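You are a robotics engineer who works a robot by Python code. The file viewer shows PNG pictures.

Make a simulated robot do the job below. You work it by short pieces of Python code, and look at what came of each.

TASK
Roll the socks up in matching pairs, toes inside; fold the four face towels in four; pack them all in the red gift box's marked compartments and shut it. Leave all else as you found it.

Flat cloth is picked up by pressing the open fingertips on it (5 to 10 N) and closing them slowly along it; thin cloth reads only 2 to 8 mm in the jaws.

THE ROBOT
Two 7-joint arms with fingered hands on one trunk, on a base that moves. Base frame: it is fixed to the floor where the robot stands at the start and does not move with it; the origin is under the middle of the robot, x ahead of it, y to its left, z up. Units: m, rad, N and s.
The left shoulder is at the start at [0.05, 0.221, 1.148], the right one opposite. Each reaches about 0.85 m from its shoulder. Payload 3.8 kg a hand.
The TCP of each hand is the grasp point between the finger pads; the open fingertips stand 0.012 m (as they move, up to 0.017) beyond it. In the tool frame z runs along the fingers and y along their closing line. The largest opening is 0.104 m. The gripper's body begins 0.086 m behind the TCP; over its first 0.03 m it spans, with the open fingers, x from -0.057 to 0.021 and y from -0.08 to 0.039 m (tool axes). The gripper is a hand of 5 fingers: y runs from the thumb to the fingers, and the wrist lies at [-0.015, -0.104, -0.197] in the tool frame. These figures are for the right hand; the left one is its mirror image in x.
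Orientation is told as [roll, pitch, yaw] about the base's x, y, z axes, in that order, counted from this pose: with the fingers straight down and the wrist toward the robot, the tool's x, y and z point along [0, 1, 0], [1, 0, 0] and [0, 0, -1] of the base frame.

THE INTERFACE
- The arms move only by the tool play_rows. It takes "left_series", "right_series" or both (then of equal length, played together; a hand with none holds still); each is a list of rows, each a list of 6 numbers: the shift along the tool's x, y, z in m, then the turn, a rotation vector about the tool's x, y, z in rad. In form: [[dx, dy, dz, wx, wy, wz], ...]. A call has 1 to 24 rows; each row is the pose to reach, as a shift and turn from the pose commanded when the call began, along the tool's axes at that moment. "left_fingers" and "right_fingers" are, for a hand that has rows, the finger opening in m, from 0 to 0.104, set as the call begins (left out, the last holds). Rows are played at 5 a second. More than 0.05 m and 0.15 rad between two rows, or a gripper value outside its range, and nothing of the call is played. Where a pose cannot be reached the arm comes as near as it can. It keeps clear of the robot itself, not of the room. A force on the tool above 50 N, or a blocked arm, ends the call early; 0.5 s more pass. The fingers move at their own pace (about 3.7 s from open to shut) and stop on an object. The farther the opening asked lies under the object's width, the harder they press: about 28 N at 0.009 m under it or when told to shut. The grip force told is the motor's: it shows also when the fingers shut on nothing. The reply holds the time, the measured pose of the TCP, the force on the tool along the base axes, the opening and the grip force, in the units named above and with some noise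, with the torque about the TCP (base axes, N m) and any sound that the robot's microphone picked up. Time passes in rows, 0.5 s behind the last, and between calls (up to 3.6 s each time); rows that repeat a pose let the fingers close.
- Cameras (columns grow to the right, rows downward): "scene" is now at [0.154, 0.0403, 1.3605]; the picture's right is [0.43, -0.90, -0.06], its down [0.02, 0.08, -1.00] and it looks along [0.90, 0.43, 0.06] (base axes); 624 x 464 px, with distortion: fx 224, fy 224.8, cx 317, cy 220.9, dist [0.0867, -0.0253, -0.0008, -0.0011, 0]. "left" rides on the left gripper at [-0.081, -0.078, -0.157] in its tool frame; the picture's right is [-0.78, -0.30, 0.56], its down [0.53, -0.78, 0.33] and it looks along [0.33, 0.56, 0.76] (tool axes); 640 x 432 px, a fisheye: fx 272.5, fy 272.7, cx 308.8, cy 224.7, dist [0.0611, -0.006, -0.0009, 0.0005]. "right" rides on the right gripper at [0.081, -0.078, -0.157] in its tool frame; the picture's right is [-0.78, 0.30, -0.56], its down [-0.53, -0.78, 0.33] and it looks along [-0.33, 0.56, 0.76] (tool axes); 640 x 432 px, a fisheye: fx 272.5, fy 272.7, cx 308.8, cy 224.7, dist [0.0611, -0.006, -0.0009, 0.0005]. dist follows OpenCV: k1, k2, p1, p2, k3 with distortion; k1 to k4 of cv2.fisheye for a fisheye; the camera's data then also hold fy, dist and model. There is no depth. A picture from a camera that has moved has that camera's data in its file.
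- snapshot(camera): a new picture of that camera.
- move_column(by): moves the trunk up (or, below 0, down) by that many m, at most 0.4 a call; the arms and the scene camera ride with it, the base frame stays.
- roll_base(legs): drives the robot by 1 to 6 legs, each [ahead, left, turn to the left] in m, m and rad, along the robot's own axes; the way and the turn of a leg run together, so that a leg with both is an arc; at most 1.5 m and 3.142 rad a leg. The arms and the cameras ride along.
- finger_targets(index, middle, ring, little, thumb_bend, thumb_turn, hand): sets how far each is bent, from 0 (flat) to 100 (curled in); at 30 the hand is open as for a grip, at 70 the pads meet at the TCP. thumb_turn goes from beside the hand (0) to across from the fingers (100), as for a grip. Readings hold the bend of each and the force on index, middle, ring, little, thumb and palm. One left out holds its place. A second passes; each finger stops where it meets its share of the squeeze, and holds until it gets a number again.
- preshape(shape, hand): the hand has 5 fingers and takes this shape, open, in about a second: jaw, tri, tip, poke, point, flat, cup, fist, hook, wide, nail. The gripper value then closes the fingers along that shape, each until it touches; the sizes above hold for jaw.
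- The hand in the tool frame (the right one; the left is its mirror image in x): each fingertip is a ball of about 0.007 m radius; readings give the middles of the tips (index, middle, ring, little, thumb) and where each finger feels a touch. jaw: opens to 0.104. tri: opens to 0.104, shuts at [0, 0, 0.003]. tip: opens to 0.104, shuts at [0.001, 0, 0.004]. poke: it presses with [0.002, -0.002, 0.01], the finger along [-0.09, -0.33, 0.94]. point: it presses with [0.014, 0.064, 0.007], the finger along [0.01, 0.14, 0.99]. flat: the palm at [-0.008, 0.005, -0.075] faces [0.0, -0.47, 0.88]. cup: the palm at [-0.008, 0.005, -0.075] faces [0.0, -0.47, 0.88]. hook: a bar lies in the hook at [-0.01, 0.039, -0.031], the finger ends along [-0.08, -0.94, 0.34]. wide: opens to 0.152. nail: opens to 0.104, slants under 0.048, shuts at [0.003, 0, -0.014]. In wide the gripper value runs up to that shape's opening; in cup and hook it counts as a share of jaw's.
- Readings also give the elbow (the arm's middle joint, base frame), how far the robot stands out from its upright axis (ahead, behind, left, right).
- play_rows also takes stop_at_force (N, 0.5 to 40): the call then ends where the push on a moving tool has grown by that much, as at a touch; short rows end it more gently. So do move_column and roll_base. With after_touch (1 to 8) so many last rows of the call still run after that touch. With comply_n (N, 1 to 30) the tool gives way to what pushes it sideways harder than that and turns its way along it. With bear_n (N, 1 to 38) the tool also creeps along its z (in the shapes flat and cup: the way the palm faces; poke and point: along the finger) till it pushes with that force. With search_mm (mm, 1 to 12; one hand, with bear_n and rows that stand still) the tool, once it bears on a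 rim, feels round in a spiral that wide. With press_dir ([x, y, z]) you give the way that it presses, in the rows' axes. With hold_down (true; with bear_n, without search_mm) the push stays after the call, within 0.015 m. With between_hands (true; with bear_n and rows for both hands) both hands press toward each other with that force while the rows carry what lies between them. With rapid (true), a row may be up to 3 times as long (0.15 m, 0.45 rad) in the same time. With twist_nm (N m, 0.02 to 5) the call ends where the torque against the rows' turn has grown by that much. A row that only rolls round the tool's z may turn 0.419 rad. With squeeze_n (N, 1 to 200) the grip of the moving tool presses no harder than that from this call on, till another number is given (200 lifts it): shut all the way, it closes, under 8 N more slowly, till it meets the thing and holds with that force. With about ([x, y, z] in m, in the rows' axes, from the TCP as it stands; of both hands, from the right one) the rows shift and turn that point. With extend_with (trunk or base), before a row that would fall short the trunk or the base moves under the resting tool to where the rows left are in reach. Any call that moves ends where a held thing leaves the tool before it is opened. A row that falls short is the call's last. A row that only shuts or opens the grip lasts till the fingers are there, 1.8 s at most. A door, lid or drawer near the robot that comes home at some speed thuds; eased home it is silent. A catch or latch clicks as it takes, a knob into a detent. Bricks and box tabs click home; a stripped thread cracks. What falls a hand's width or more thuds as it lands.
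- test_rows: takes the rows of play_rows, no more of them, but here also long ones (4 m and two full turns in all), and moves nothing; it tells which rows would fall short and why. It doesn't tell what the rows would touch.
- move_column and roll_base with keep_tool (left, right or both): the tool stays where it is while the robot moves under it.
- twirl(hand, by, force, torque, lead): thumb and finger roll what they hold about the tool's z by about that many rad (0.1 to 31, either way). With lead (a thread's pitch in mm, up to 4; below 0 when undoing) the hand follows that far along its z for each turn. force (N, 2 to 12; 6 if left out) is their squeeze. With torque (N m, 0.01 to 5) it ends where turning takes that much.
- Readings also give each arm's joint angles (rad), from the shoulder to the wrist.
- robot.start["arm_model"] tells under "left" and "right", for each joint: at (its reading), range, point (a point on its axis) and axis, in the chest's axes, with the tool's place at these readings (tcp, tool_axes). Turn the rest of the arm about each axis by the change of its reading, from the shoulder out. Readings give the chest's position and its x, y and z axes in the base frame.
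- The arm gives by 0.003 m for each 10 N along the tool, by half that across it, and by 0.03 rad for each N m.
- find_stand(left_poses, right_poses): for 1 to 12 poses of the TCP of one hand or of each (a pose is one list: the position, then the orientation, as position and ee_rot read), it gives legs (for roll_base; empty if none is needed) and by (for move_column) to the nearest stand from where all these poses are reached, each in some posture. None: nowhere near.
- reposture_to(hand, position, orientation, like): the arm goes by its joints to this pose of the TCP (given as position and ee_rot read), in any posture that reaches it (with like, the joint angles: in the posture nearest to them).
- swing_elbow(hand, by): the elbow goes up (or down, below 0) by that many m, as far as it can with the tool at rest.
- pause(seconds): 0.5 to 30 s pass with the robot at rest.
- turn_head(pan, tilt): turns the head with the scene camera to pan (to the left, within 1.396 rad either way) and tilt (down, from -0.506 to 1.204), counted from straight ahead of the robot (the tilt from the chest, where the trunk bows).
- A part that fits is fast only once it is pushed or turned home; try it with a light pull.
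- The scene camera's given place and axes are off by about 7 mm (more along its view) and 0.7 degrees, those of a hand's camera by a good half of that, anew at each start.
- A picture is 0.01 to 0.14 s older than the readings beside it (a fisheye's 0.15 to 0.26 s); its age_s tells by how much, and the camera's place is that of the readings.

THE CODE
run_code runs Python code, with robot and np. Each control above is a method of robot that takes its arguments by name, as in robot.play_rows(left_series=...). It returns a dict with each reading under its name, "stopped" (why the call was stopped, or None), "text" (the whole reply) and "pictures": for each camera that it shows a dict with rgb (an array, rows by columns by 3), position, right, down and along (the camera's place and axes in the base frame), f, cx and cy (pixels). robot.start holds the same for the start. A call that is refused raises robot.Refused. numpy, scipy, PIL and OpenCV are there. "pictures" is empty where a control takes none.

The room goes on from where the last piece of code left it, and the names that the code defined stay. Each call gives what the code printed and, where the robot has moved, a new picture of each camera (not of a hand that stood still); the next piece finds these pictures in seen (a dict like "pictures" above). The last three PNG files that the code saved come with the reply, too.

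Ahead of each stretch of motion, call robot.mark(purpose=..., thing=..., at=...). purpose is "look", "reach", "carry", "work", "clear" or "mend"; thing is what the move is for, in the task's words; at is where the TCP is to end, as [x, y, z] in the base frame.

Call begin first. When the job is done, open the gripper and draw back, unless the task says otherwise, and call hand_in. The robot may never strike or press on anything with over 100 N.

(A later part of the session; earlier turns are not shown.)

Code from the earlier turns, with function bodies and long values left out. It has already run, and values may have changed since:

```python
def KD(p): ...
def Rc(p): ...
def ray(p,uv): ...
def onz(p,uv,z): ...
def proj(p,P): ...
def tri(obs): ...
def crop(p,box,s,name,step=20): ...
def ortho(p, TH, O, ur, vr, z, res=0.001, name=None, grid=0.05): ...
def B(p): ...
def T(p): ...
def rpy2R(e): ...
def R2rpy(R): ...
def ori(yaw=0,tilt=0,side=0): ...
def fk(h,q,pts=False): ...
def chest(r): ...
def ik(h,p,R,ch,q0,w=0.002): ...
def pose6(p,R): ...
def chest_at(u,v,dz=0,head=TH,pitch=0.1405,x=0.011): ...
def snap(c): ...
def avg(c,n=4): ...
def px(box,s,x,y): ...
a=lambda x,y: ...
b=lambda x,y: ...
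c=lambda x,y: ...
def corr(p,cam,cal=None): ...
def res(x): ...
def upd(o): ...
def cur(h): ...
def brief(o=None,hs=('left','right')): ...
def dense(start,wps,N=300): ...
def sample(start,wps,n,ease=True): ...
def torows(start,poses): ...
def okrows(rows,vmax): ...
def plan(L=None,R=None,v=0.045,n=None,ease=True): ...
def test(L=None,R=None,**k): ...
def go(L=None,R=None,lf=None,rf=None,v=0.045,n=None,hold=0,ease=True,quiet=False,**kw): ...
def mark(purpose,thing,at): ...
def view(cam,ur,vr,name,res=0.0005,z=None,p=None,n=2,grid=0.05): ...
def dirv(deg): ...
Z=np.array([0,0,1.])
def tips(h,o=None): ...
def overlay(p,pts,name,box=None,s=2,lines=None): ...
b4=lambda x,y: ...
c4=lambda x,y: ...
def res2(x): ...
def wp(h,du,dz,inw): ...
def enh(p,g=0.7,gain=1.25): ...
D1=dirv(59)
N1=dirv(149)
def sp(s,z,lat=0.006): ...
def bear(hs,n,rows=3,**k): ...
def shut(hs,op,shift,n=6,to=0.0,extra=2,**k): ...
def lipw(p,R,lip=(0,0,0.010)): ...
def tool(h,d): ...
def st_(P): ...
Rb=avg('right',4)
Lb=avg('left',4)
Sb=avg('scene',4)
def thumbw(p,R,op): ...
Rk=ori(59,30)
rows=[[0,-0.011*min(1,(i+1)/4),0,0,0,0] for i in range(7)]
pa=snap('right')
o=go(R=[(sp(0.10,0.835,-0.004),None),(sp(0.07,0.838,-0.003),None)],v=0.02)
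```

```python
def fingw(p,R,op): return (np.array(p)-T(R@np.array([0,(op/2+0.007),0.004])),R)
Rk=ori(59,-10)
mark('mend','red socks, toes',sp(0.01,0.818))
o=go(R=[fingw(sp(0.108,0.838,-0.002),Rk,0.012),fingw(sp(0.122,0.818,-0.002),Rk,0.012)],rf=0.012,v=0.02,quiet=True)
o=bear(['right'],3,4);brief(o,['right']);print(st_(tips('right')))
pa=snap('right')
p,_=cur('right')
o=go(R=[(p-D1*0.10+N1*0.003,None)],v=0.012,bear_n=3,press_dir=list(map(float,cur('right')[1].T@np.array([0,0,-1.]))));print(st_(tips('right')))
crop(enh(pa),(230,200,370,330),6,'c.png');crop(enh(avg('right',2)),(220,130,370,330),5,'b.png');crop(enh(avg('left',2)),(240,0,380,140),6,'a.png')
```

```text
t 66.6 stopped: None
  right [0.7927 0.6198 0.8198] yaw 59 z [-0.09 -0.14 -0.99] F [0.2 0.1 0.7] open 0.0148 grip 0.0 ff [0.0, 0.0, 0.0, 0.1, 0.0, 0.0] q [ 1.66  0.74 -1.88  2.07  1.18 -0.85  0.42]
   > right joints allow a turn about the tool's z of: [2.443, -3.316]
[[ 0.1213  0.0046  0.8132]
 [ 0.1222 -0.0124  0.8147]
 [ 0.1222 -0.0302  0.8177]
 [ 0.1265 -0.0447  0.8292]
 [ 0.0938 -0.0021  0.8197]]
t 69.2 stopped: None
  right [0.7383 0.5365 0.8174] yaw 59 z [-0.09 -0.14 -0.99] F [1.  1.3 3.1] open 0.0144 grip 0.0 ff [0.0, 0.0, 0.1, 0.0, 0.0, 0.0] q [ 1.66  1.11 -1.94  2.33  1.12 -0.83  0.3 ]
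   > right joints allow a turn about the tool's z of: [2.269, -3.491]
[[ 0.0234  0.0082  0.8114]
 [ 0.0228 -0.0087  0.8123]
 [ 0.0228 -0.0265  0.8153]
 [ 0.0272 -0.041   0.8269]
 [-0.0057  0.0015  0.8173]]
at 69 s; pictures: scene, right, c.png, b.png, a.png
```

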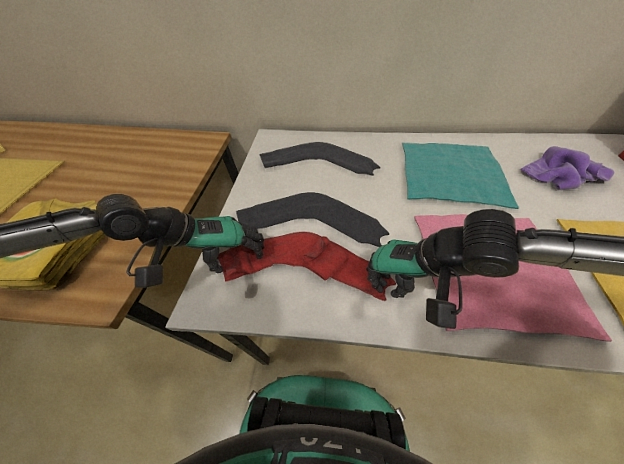

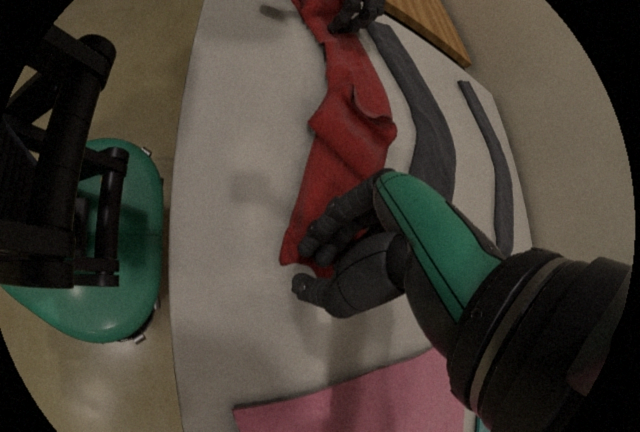

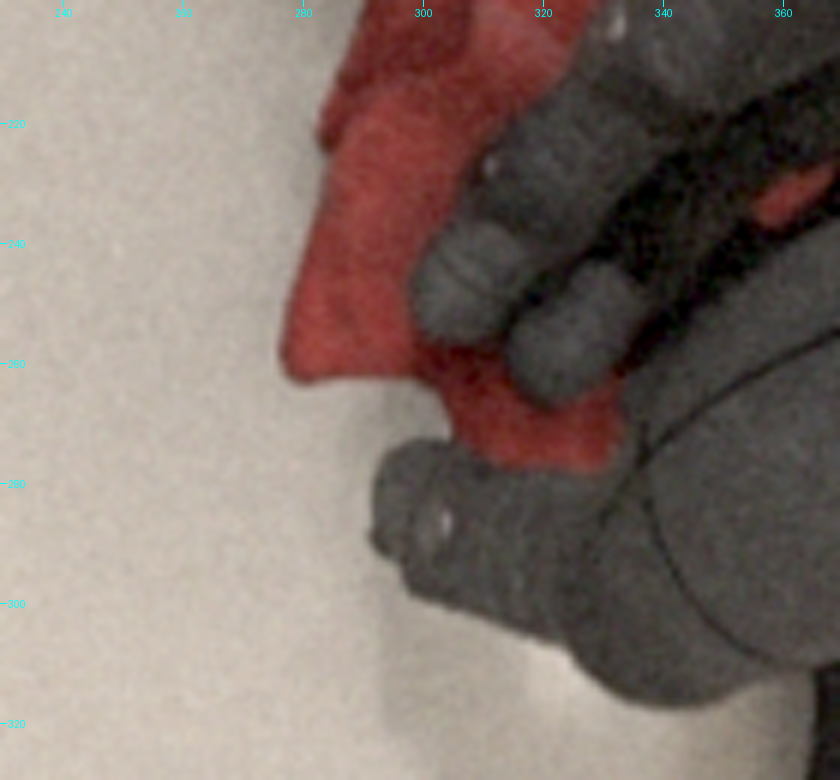

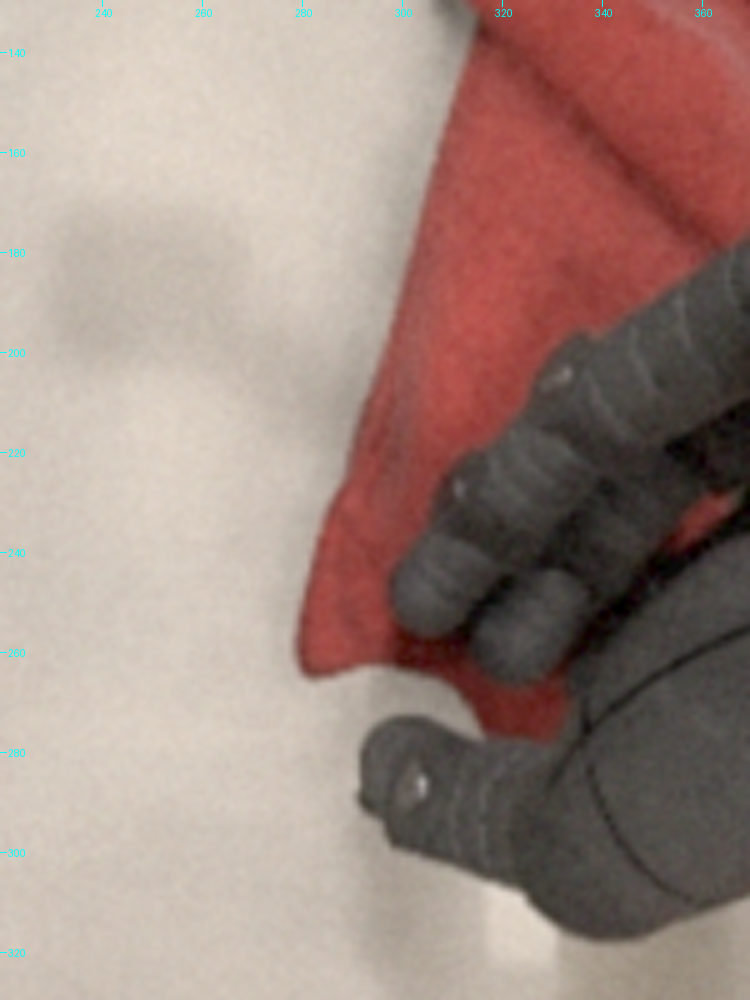

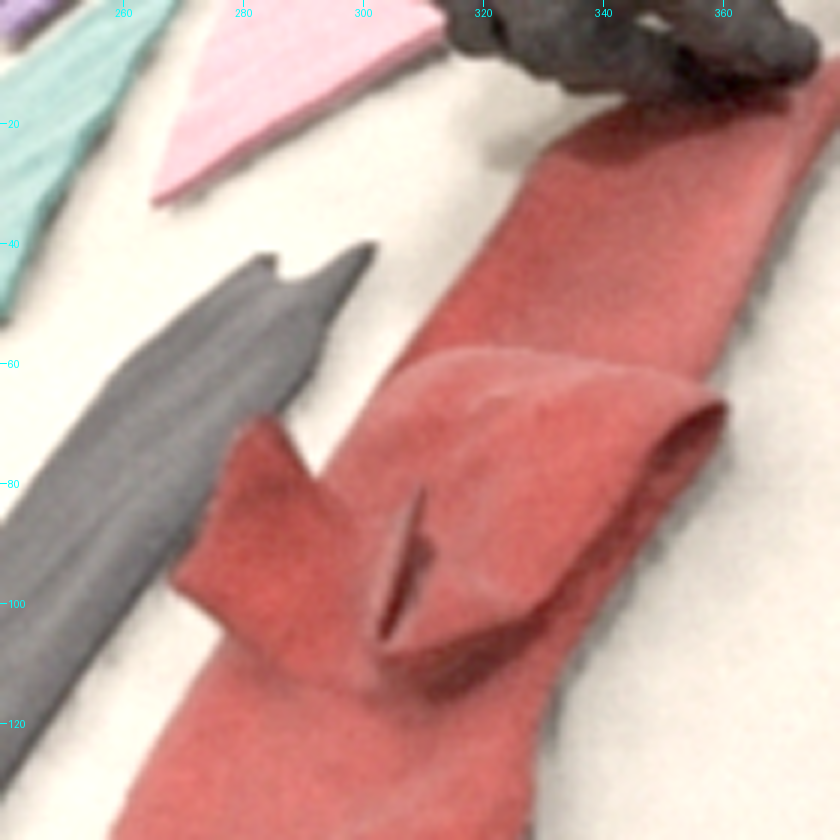

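```python
Lb=avg('left',3);Sb=avg('scene',4)
_=view('scene',(0.68,0.92),(0.50,0.96),'c.png',p=enh(Sb),res=0.0004)
mark('mend','red socks, toes',sp(0.17,0.865))
p,_=cur('right')
o=go(R=[(p+Z*0.025,None),(sp(0.10,0.865,0.008),ori(59,-5)),(sp(0.17,0.865,0.01),ori(59,-5))],rf=0.05,v=0.03)
Rb=avg('right',4)
crop(enh(Rb),(220,180,370,330),7,'b.png');crop(enh(avg('left',3)),(240,10,380,150),6,'a.png')
```

```text
t 72.0 stopped: None
  right [0.8143 0.6765 0.8634] yaw 59 z [-0.05 -0.08 -1.  ] F [0.1 0.2 0. ] open 0.05 grip 0.1 ff [0.0, 0.0, 0.0, 0.0, 0.0, 0.0] q [ 1.68  0.62 -1.77  2.    1.22 -0.87  0.46]
   > right joints allow a turn about the tool's z of: [2.618, -3.142]
at 72 s; pictures: scene, right, c.png, b.png, a.png
```

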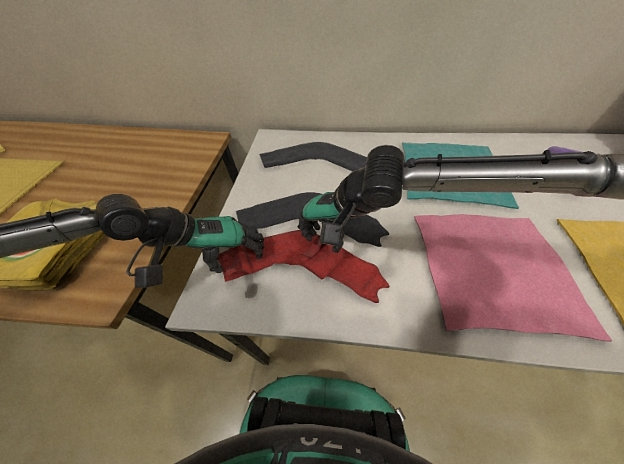

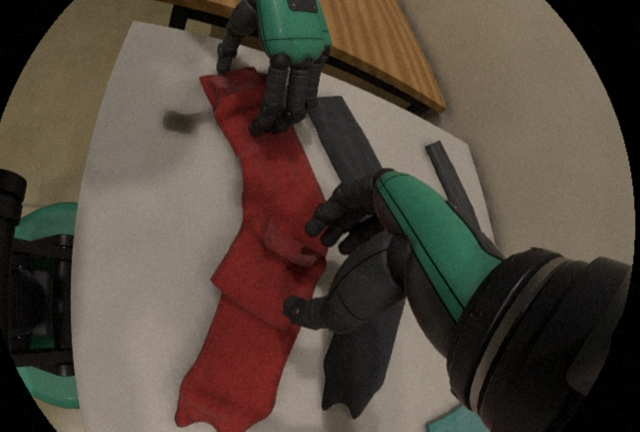

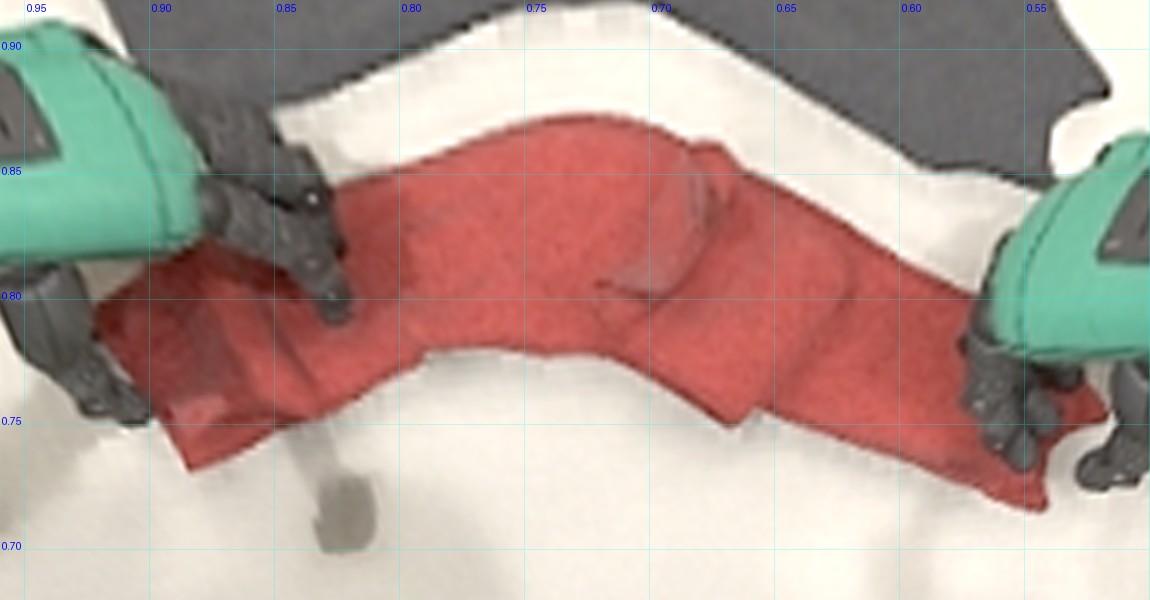

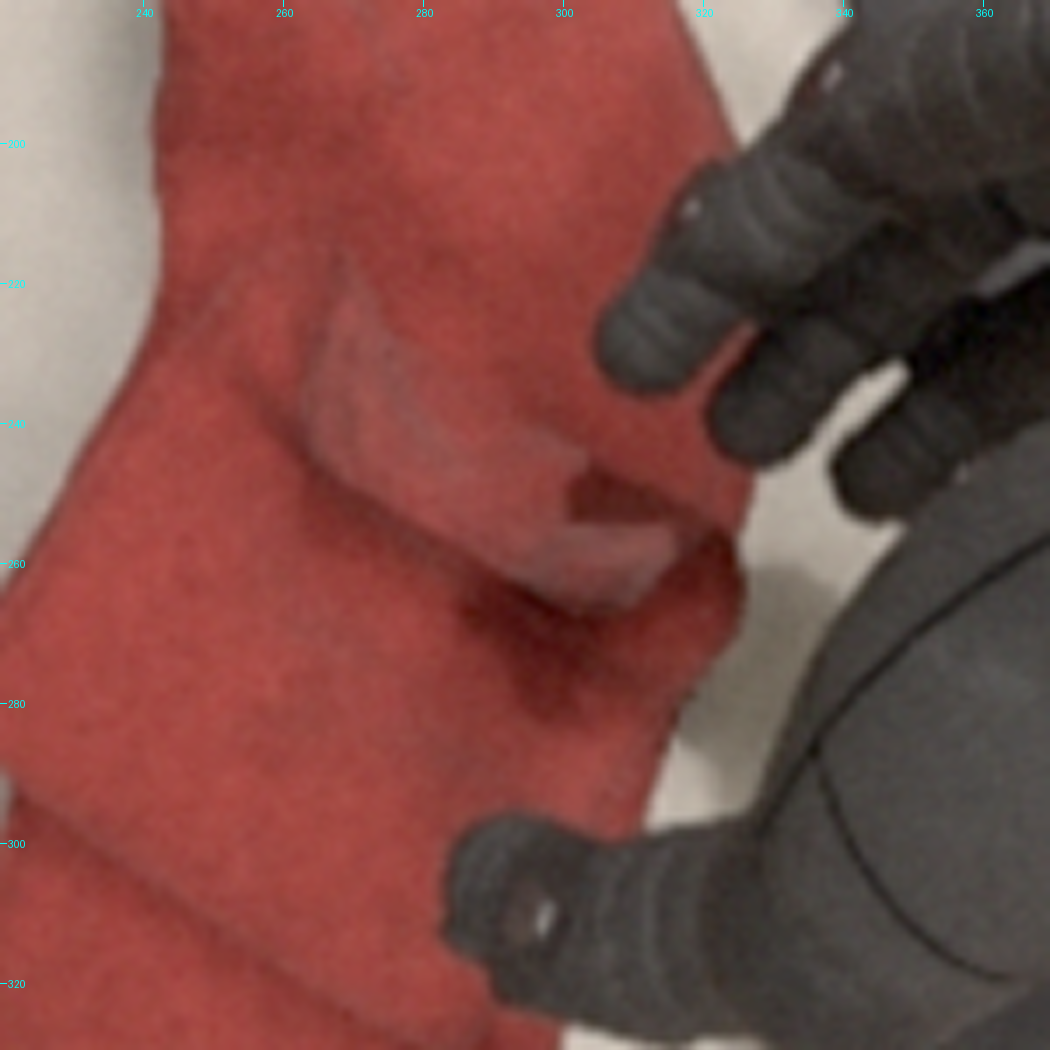

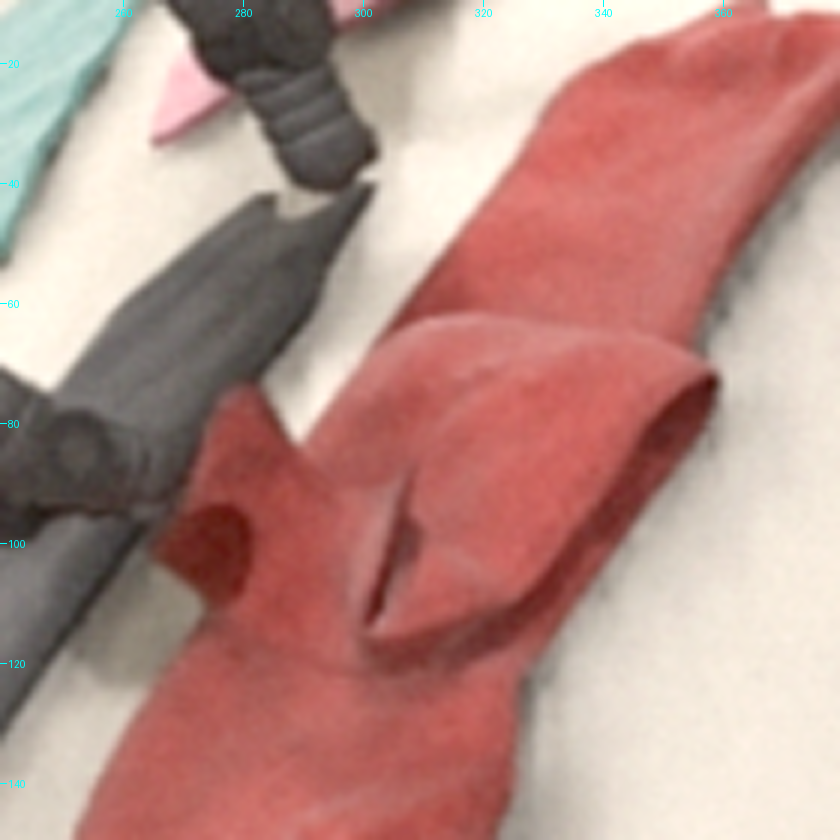

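```python
La=corr(avg('left',2),'left');Ra=corr(Rb,'right')
for a_,b_ in (((245,385),(620,600)),((412,470),(310,450)),((370,635),(345,250)),((715,380),(0,720))):
    X,e=tri([(La,px((240,10),6,*a_)),(Ra,px((220,180),7,*b_))]);print(st_(T(X)),e)
mark('mend','red socks, toes',sp(0.187,0.824,0.012))
o=go(R=[(sp(0.187,0.845,0.012),None),(sp(0.187,0.8245,0.012),None)],v=0.015)
o=shut(['right'],0.05,-0.004,n=None);brief(o,['right'])
pa=snap('right')
o=go(R=[(sp(0.172,0.85,0.012),None),(sp(0.12,0.862,0.012),ori(59,5))],v=0.02)
crop(enh(pa),(230,200,370,330),6,'c.png');crop(enh(avg('right',2)),(220,170,370,330),6,'b.png');crop(enh(avg('left',2)),(240,0,380,140),6,'a.png')
```

```text
[[0.1744 0.003  0.8431]] [0.0035, 0.0035]
[[0.1777 0.0387 0.8275]] [0.002, 0.002]
[[0.205  0.0451 0.821 ]] [0.0028, 0.0028]
[[0.1348 0.0545 0.8031]] [0.0052, 0.0052]
t 73.6 stopped: None
  right [0.8216 0.6935 0.8244] yaw 59 z [-0.05 -0.08 -1.  ] F [0.1 0.3 0.1] open 0.05 grip 0.0 ff [0.0, 0.1, 0.1, 0.0, 0.0, 0.0] q [ 1.62  0.53 -1.82  1.9   1.14 -0.81  0.48]
   > right joints allow a turn about the tool's z of: [2.618, -3.142]
t 78.7 stopped: None
  right [0.8195 0.69   0.8251] yaw 59 z [-0.05 -0.08 -1.  ] F [0.2 0.3 0.1] open 0.0 grip 28.6 ff [0.0, 0.0, 0.0, 0.0, 0.0, 0.0] q [ 1.62  0.55 -1.82  1.92  1.14 -0.81  0.49]
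   > right joints allow a turn about the tool's z of: [2.618, -3.142]
t 80.4 stopped: None
  right [0.7857 0.6361 0.8615] yaw 59 z [ 0.05  0.07 -1.  ] F [0.1 0.3 0. ] open 0.0 grip 28.7 ff [0.1, 0.1, 0.1, 0.0, 0.0, 0.1] q [ 1.63  0.9  -1.82  2.25  0.97 -0.69  0.53]
   > right joints allow a turn about the tool's z of: [2.269, -3.491]
at 81 s; pictures: scene, right, c.png, b.png, a.png
```

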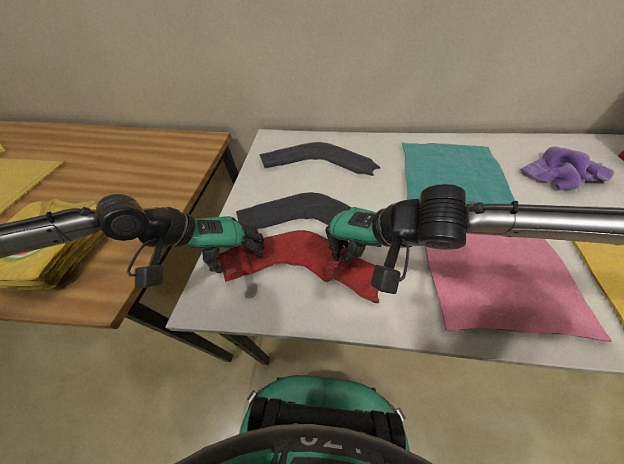

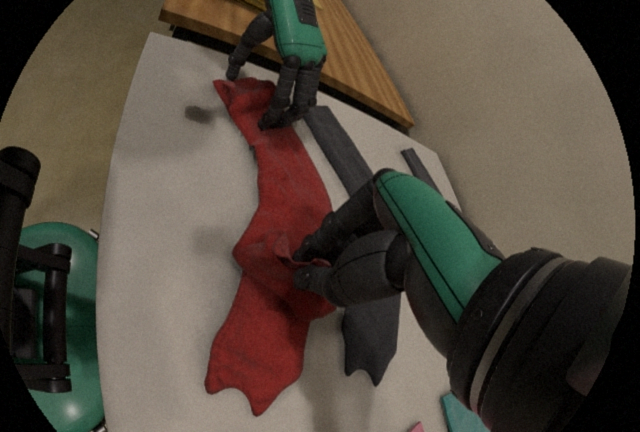

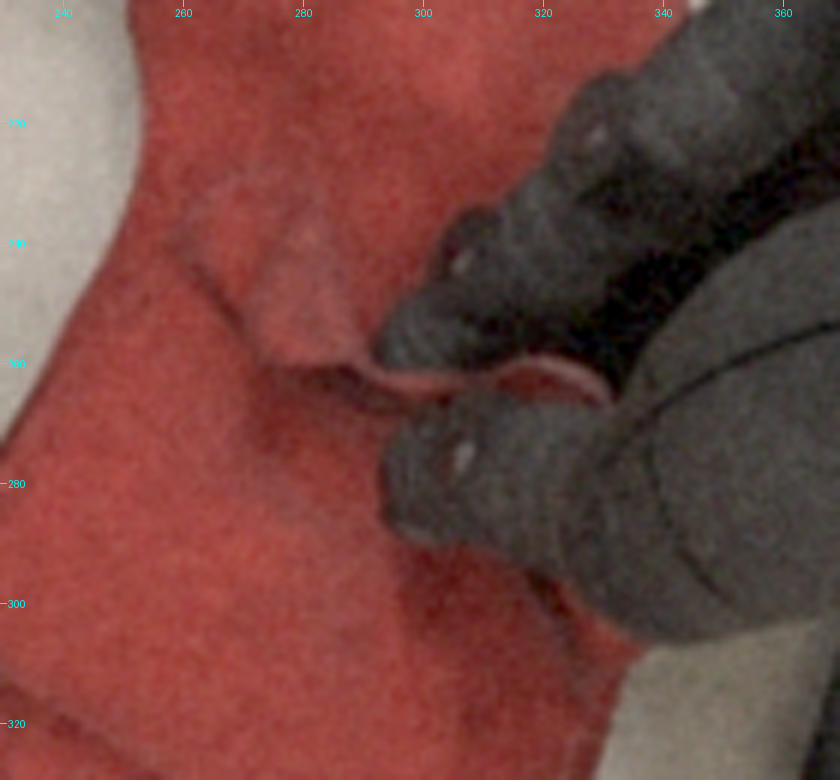

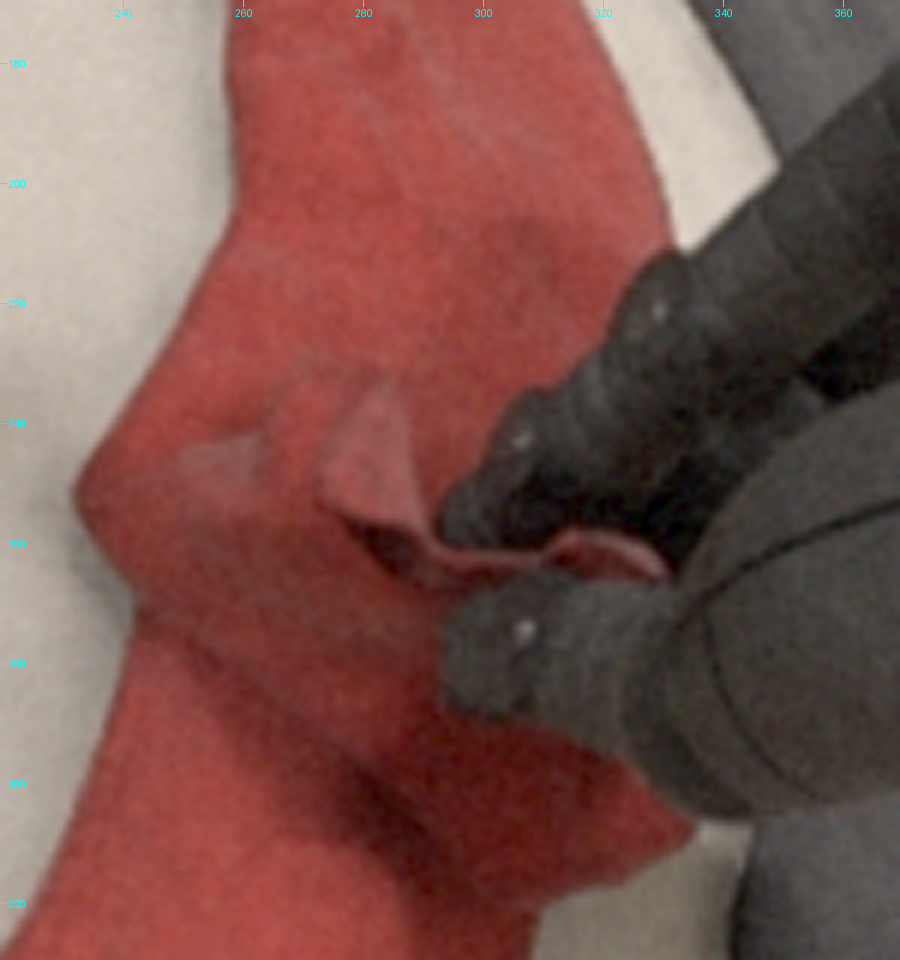

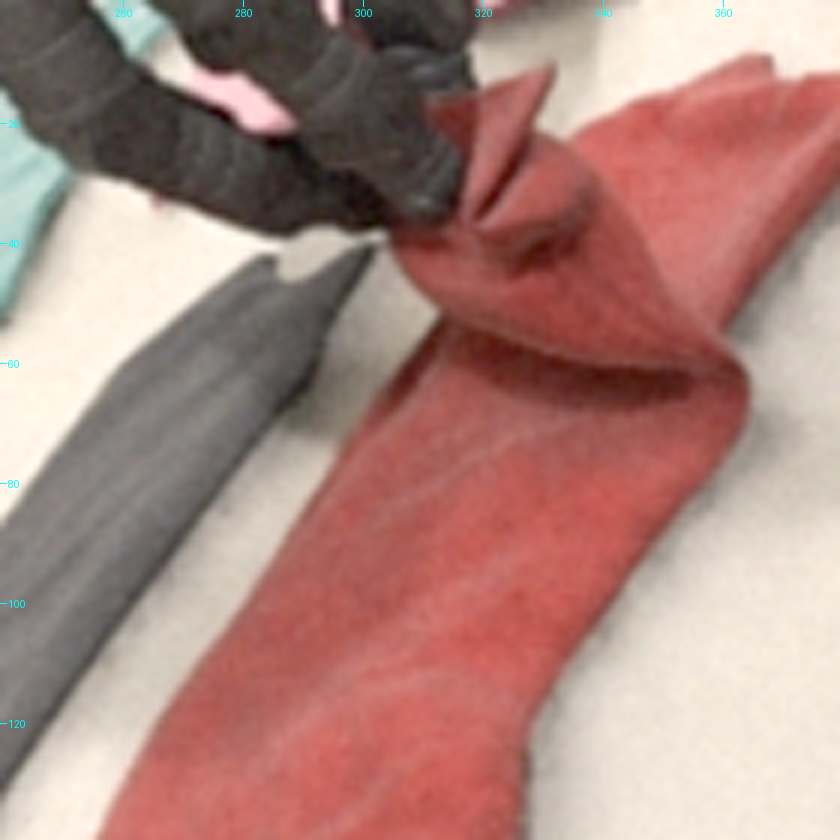

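```python
mark('mend','red socks, toes',sp(0.036,0.825,0.004))
o=go(R=[(sp(0.07,0.85,0.006),ori(59,5)),(sp(0.04,0.829,0.003),ori(59,5))],v=0.02)
crop(enh(avg('right',2)),(220,130,370,330),5,'b.png');crop(enh(avg('left',2)),(260,0,400,140),6,'a.png')
```

```text
t 82.5 stopped: None
  right [0.7536 0.5637 0.8291] yaw 59 z [ 0.05  0.07 -1.  ] F [ 0.6  1.9 -0.1] open 0.0 grip 27.8 ff [0.0, 0.0, 0.1, 0.0, 0.0, 0.1] q [ 1.57  1.19 -1.9   2.36  0.95 -0.58  0.34]
   > right joints allow a turn about the tool's z of: [2.269, -3.491]
at 83 s; pictures: scene, right, b.png, a.png
```

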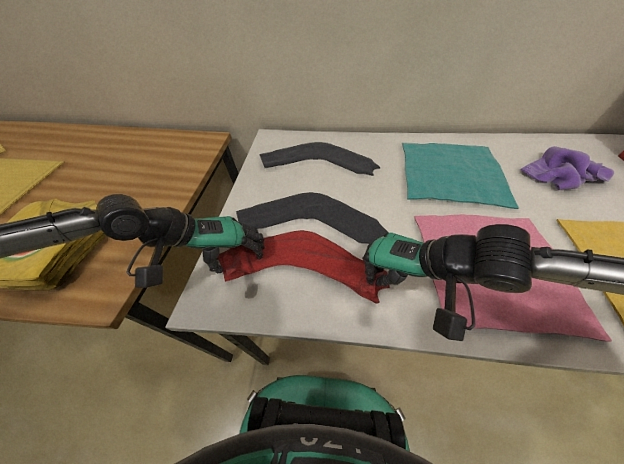

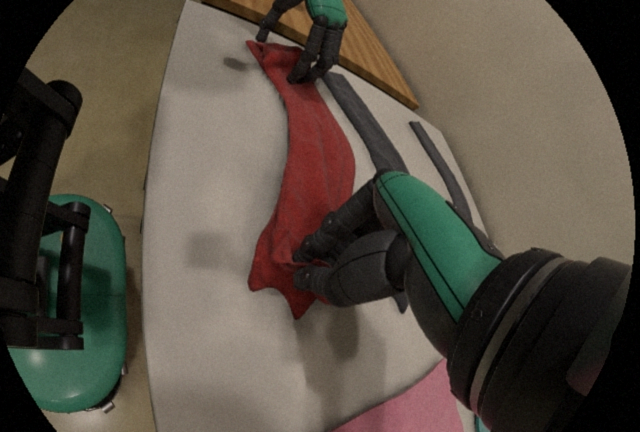

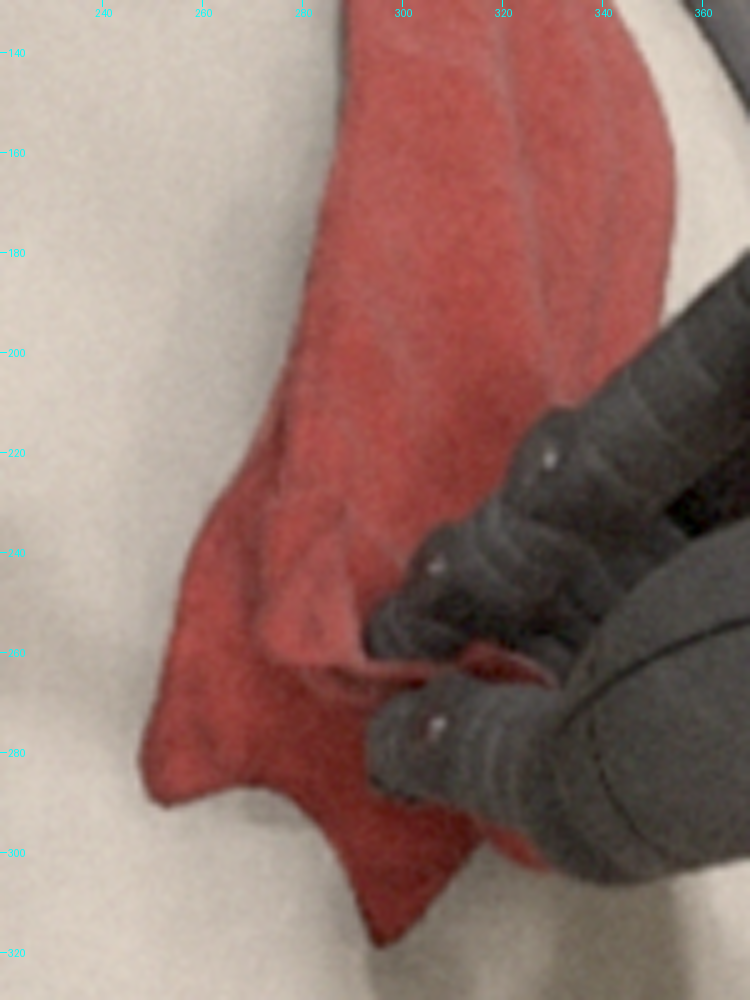

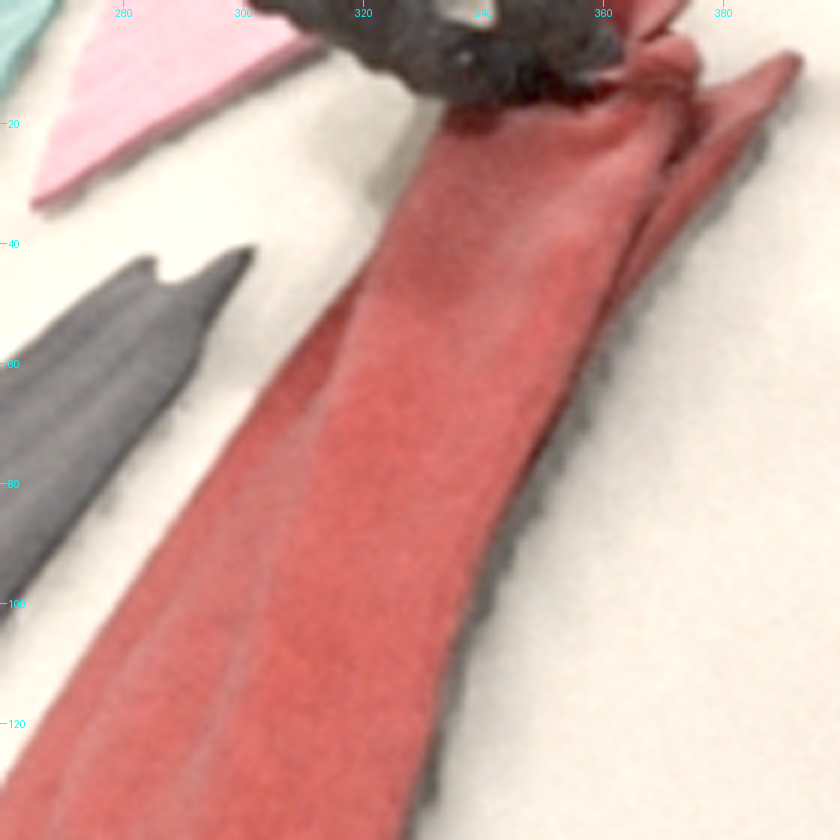

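```python
Ra=corr(avg('right',2),'right')
print(st_(T(onz(Ra,[px((220,130),5,*x) for x in ((160,800),(385,945),(280,795))],0.803))))
mark('reach','red socks, toes',sp(0.04,0.826,0.004))
o=go(R=[(sp(0.043,0.829,0.005),ori(59,6))],rf=0.04,n=6)
Ra=corr(avg('right',3),'right')
t=tips('right');t2=t.copy();t2[:,2]=0.804
overlay(enh(Ra),np.vstack([t,t2]),'b.png',(220,170,370,330),6);crop(enh(avg('left',2)),(280,0,400,100),7,'a.png');print(st_(t))
```

```text
[[ 0.014   0.0283  0.803 ]
 [ 0.0102 -0.0139  0.803 ]
 [ 0.0241  0.0109  0.803 ]]
t 84.3 stopped: None
  right [0.7526 0.5652 0.8291] yaw 59 z [ 0.05  0.09 -0.99] F [0.1 0.2 0. ] open 0.036 grip 3.7 ff [0.1, 0.0, 0.0, 0.0, 0.0, 0.2] q [ 1.55  1.2  -1.9   2.36  0.94 -0.56  0.35]
   > right joints allow a turn about the tool's z of: [2.269, -0.175]
[[ 0.0657  0.0114  0.829 ]
 [ 0.0688 -0.0061  0.8289]
 [ 0.0642 -0.0227  0.8309]
 [ 0.0649 -0.0386  0.844 ]
 [ 0.022   0.0051  0.8249]]
at 85 s; pictures: scene, right, b.png, a.png
```

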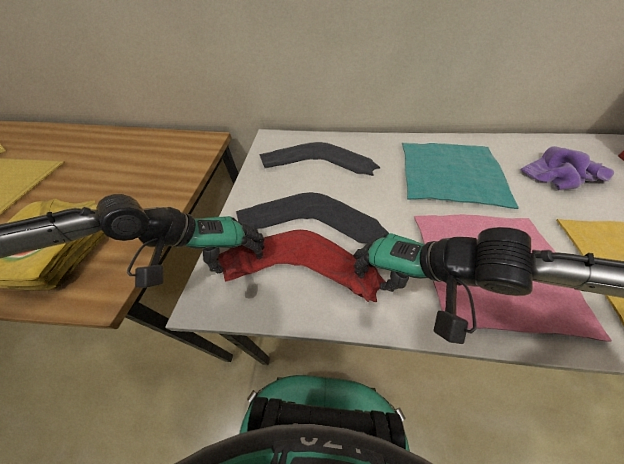

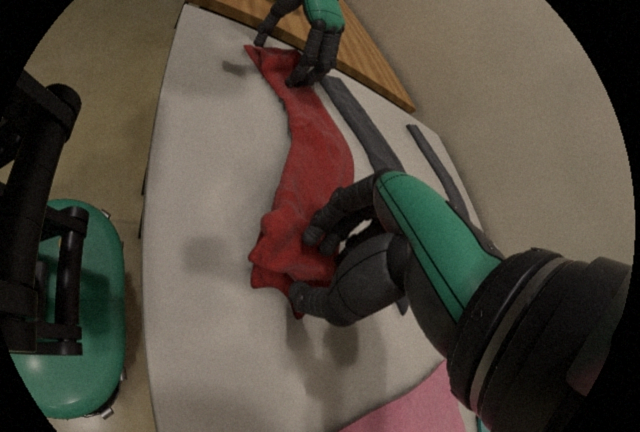

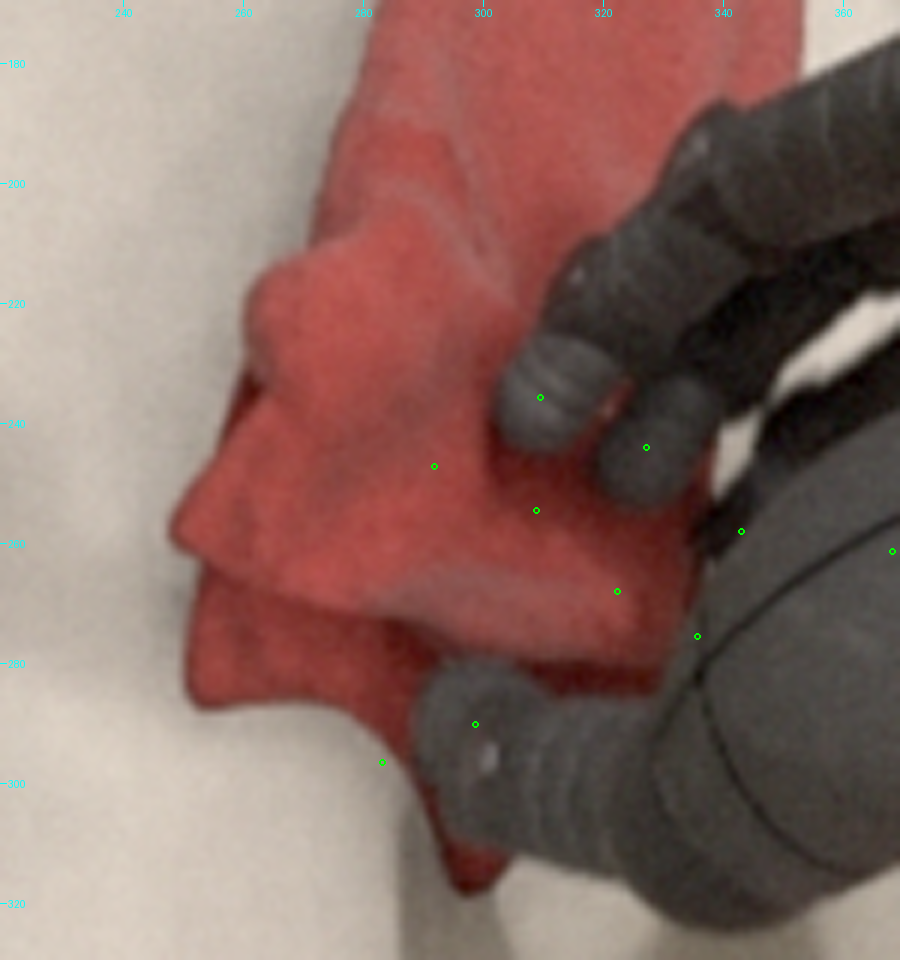

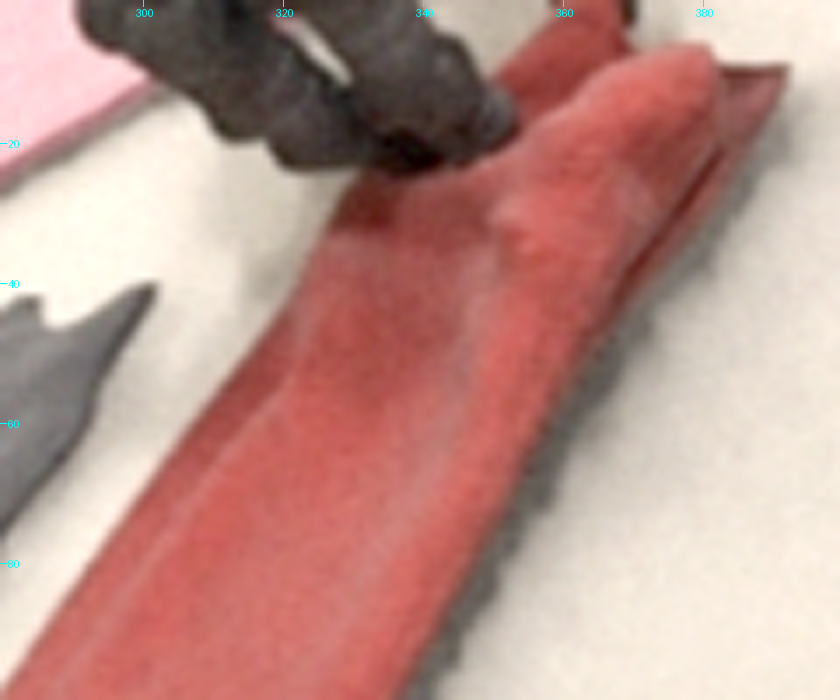

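```python
mark('work','red socks, roll',sp(0.062,0.817,0.008))
o=go(R=[(sp(0.047,0.8195,0.008),None)],v=0.006,quiet=True)
o=bear(['right'],5,4);brief(o,['right'])
o=shut(['right'],0.036,0.015,n=5,extra=3);brief(o,['right']);print(st_(tips('right')))
pa=avg('right',2)
def sp2(s,z): return sp(s,z,0.008)
z0=0.805
W=[lipw(sp2(0.068,z0+0.018),ori(59,-3)),lipw(sp2(0.082,z0+0.032),ori(59,-15))]
o=go(R=W,v=0.015)
crop(enh(pa),(230,200,370,330),6,'c.png');crop(enh(avg('right',2)),(220,180,370,330),6,'b.png');crop(enh(avg('left',2)),(280,0,400,100),7,'a.png')
```

```text
t 87.3 stopped: None
  right [0.7529 0.5734 0.8151] yaw 59 z [ 0.05  0.1  -0.99] F [-0.9 -0.8  7.1] open 0.0226 grip 0.7 ff [0.0, 0.0, 0.1, 0.0, 0.0, 0.0] q [ 1.5   1.16 -1.9   2.33  0.86 -0.54  0.4 ]
   > right joints allow a turn about the tool's z of: [2.269, -0.175]
t 90.0 stopped: None
  right [0.761  0.5865 0.8137] yaw 59 z [ 0.05  0.1  -0.99] F [ 0.7 -0.4  4.9] open 0.005 grip 27.9 ff [0.0, 0.0, 0.1, 0.0, 0.0, 0.1] q [ 1.49  1.1  -1.87  2.3   0.84 -0.55  0.44]
   > right joints allow a turn about the tool's z of: [2.269, -0.175]
[[ 0.0738  0.0213  0.8119]
 [ 0.0734 -0.002   0.8117]
 [ 0.0696 -0.0186  0.8145]
 [ 0.071  -0.0353  0.8264]
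 [ 0.0631  0.0109  0.8145]]
t 92.2 stopped: None
  right [0.7709 0.6029 0.8445] yaw 59 z [-0.14 -0.23 -0.96] F [ 0.3  0.1 -0.2] open 0.0028 grip 27.8 ff [0.0, 0.0, 0.0, 0.0, 0.0, 0.1] q [ 1.68  0.78 -1.81  2.14  1.26 -1.01  0.4 ]
   > right joints allow a turn about the tool's z of: [2.967, -3.316]
at 92 s; pictures: scene, right, c.png, b.png, a.png
```

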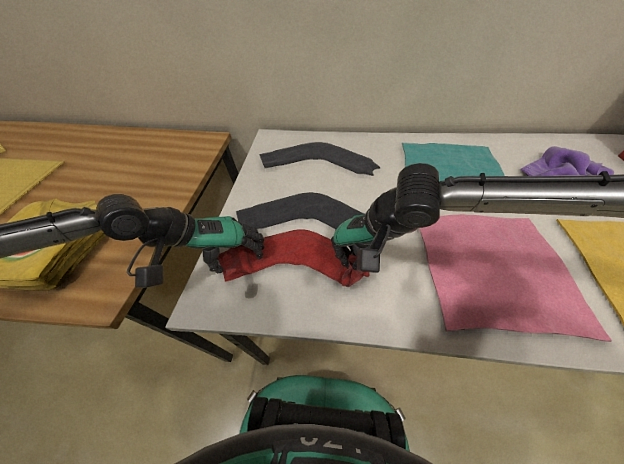

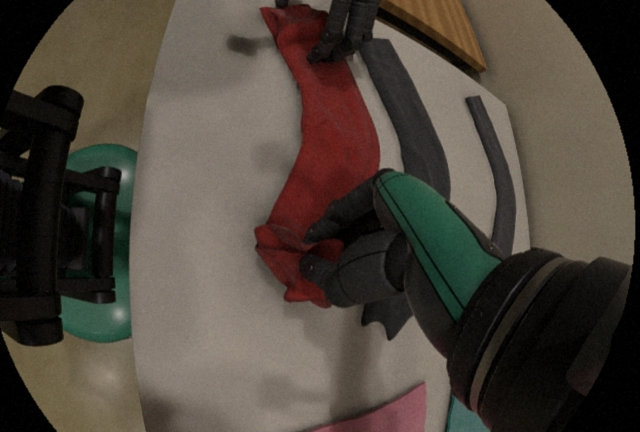

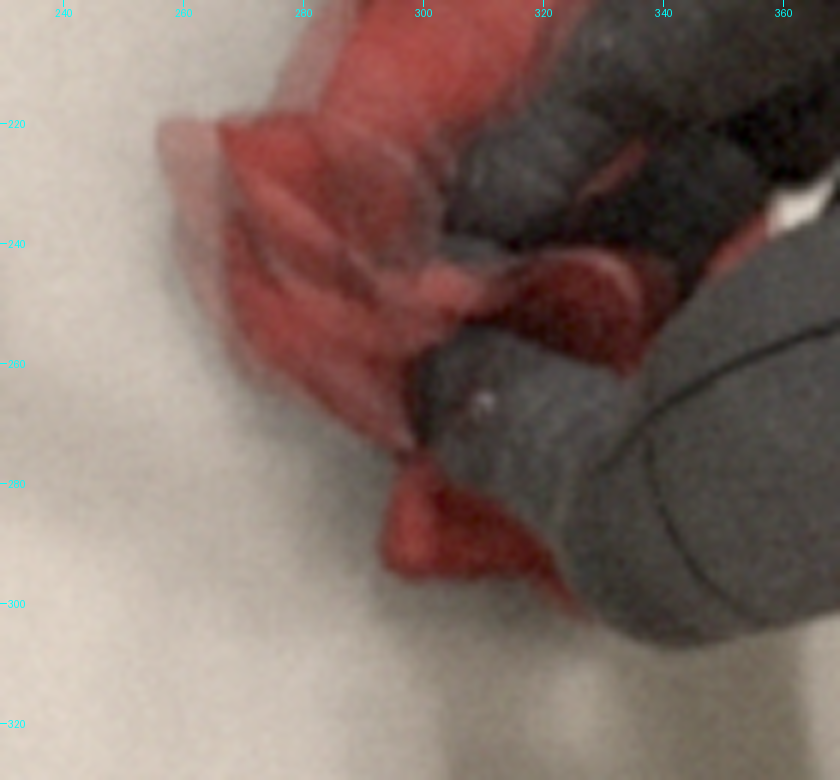

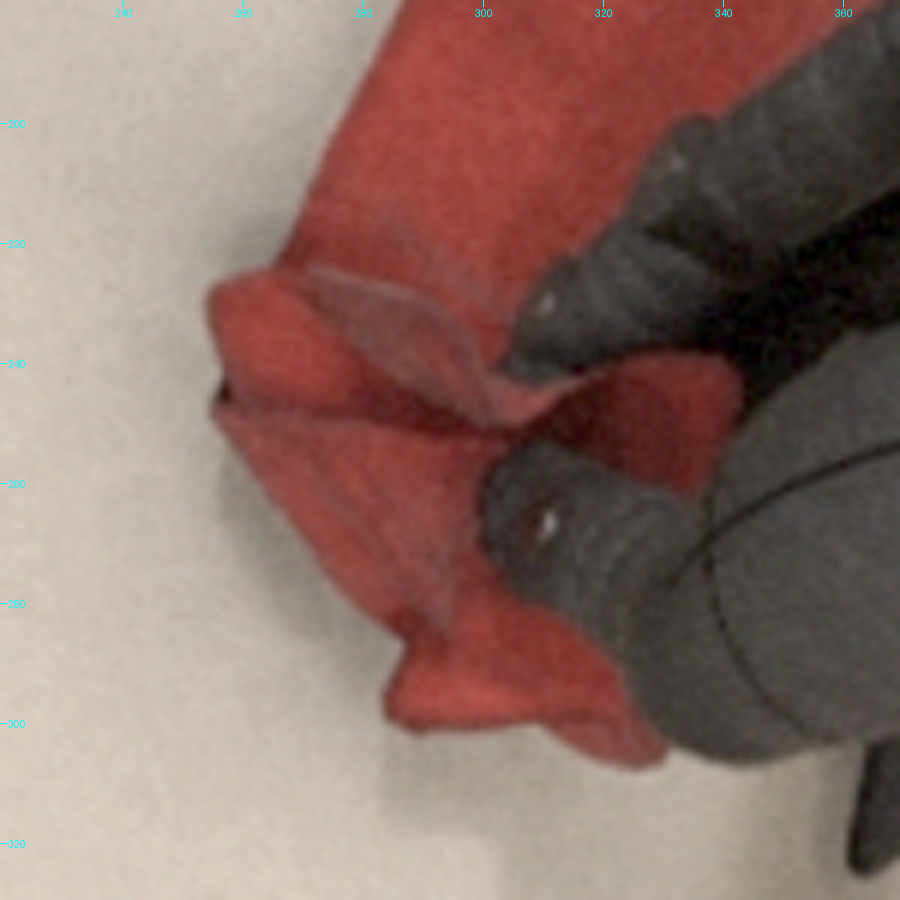

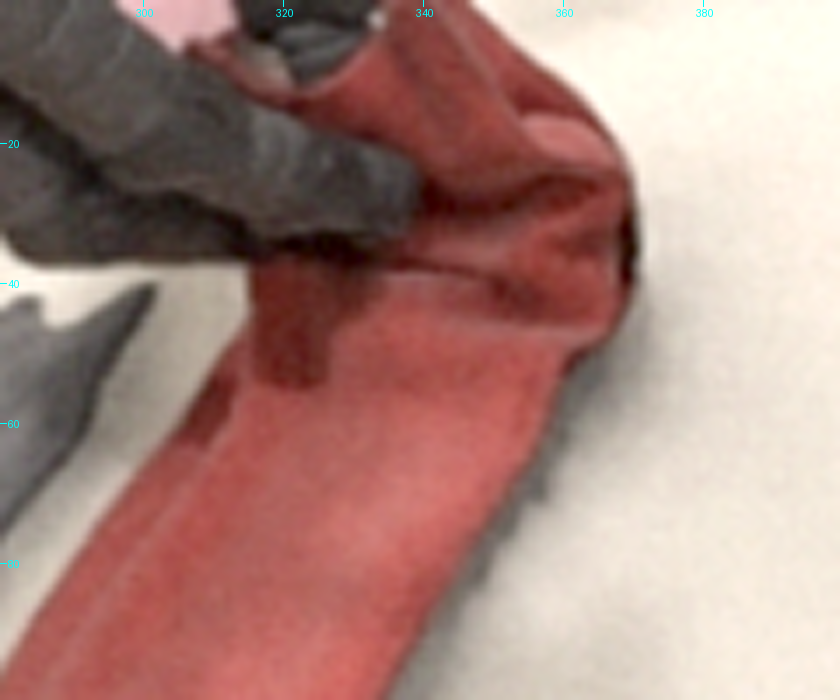

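```python
W=[lipw(sp2(0.100,0.836),ori(59,-38)),lipw(sp2(0.112,0.824),ori(59,-58))]
mark('work','red socks, roll',W[-1][0])
o=go(R=W,v=0.02);print(st_(tips('right')))
pa=avg('right',2);pl=avg('left',2)
mark('clear','red socks, roll',sp(0.10,0.87))
o=go(R=[(tool('right',[0,-0.007,0]),None)],rf=0.016,n=4,ease=False)
pb=avg('right',2);plb=avg('left',2)
crop(enh(pa),(220,200,370,330),5,'c.png');crop(enh(pb),(220,200,370,330),5,'b.png');crop(enh(plb),(270,0,400,110),7,'a.png')
```

```text
t 94.4 stopped: None
  right [0.7907 0.6349 0.8299] yaw 59 z [-0.43 -0.73 -0.53] F [ 0.8 -0.9  5.2] open 0.0024 grip 28.0 ff [0.0, 0.1, 0.0, 0.0, 0.1, 0.0] q [ 1.66  0.07 -1.87  1.33  1.66 -1.62  0.21]
   > right joints allow a turn about the tool's z of: [1.396, -1.047]
[[ 0.1234  0.0129  0.8172]
 [ 0.1225 -0.0033  0.822 ]
 [ 0.1233 -0.0196  0.8272]
 [ 0.1346 -0.0349  0.8323]
 [ 0.1229  0.0086  0.8297]]
t 95.7 stopped: None
  right [0.7889 0.6313 0.8361] yaw 59 z [-0.43 -0.73 -0.53] F [ 1.5 -1.   4. ] open 0.0164 grip 0.0 ff [0.0, 0.0, 0.1, 0.0, 0.1, 0.0] q [ 1.68  0.09 -1.88  1.36  1.68 -1.61  0.22]
   > right joints allow a turn about the tool's z of: [1.571, -1.222]
at 96 s; pictures: scene, right, c.png, b.png, a.png
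```

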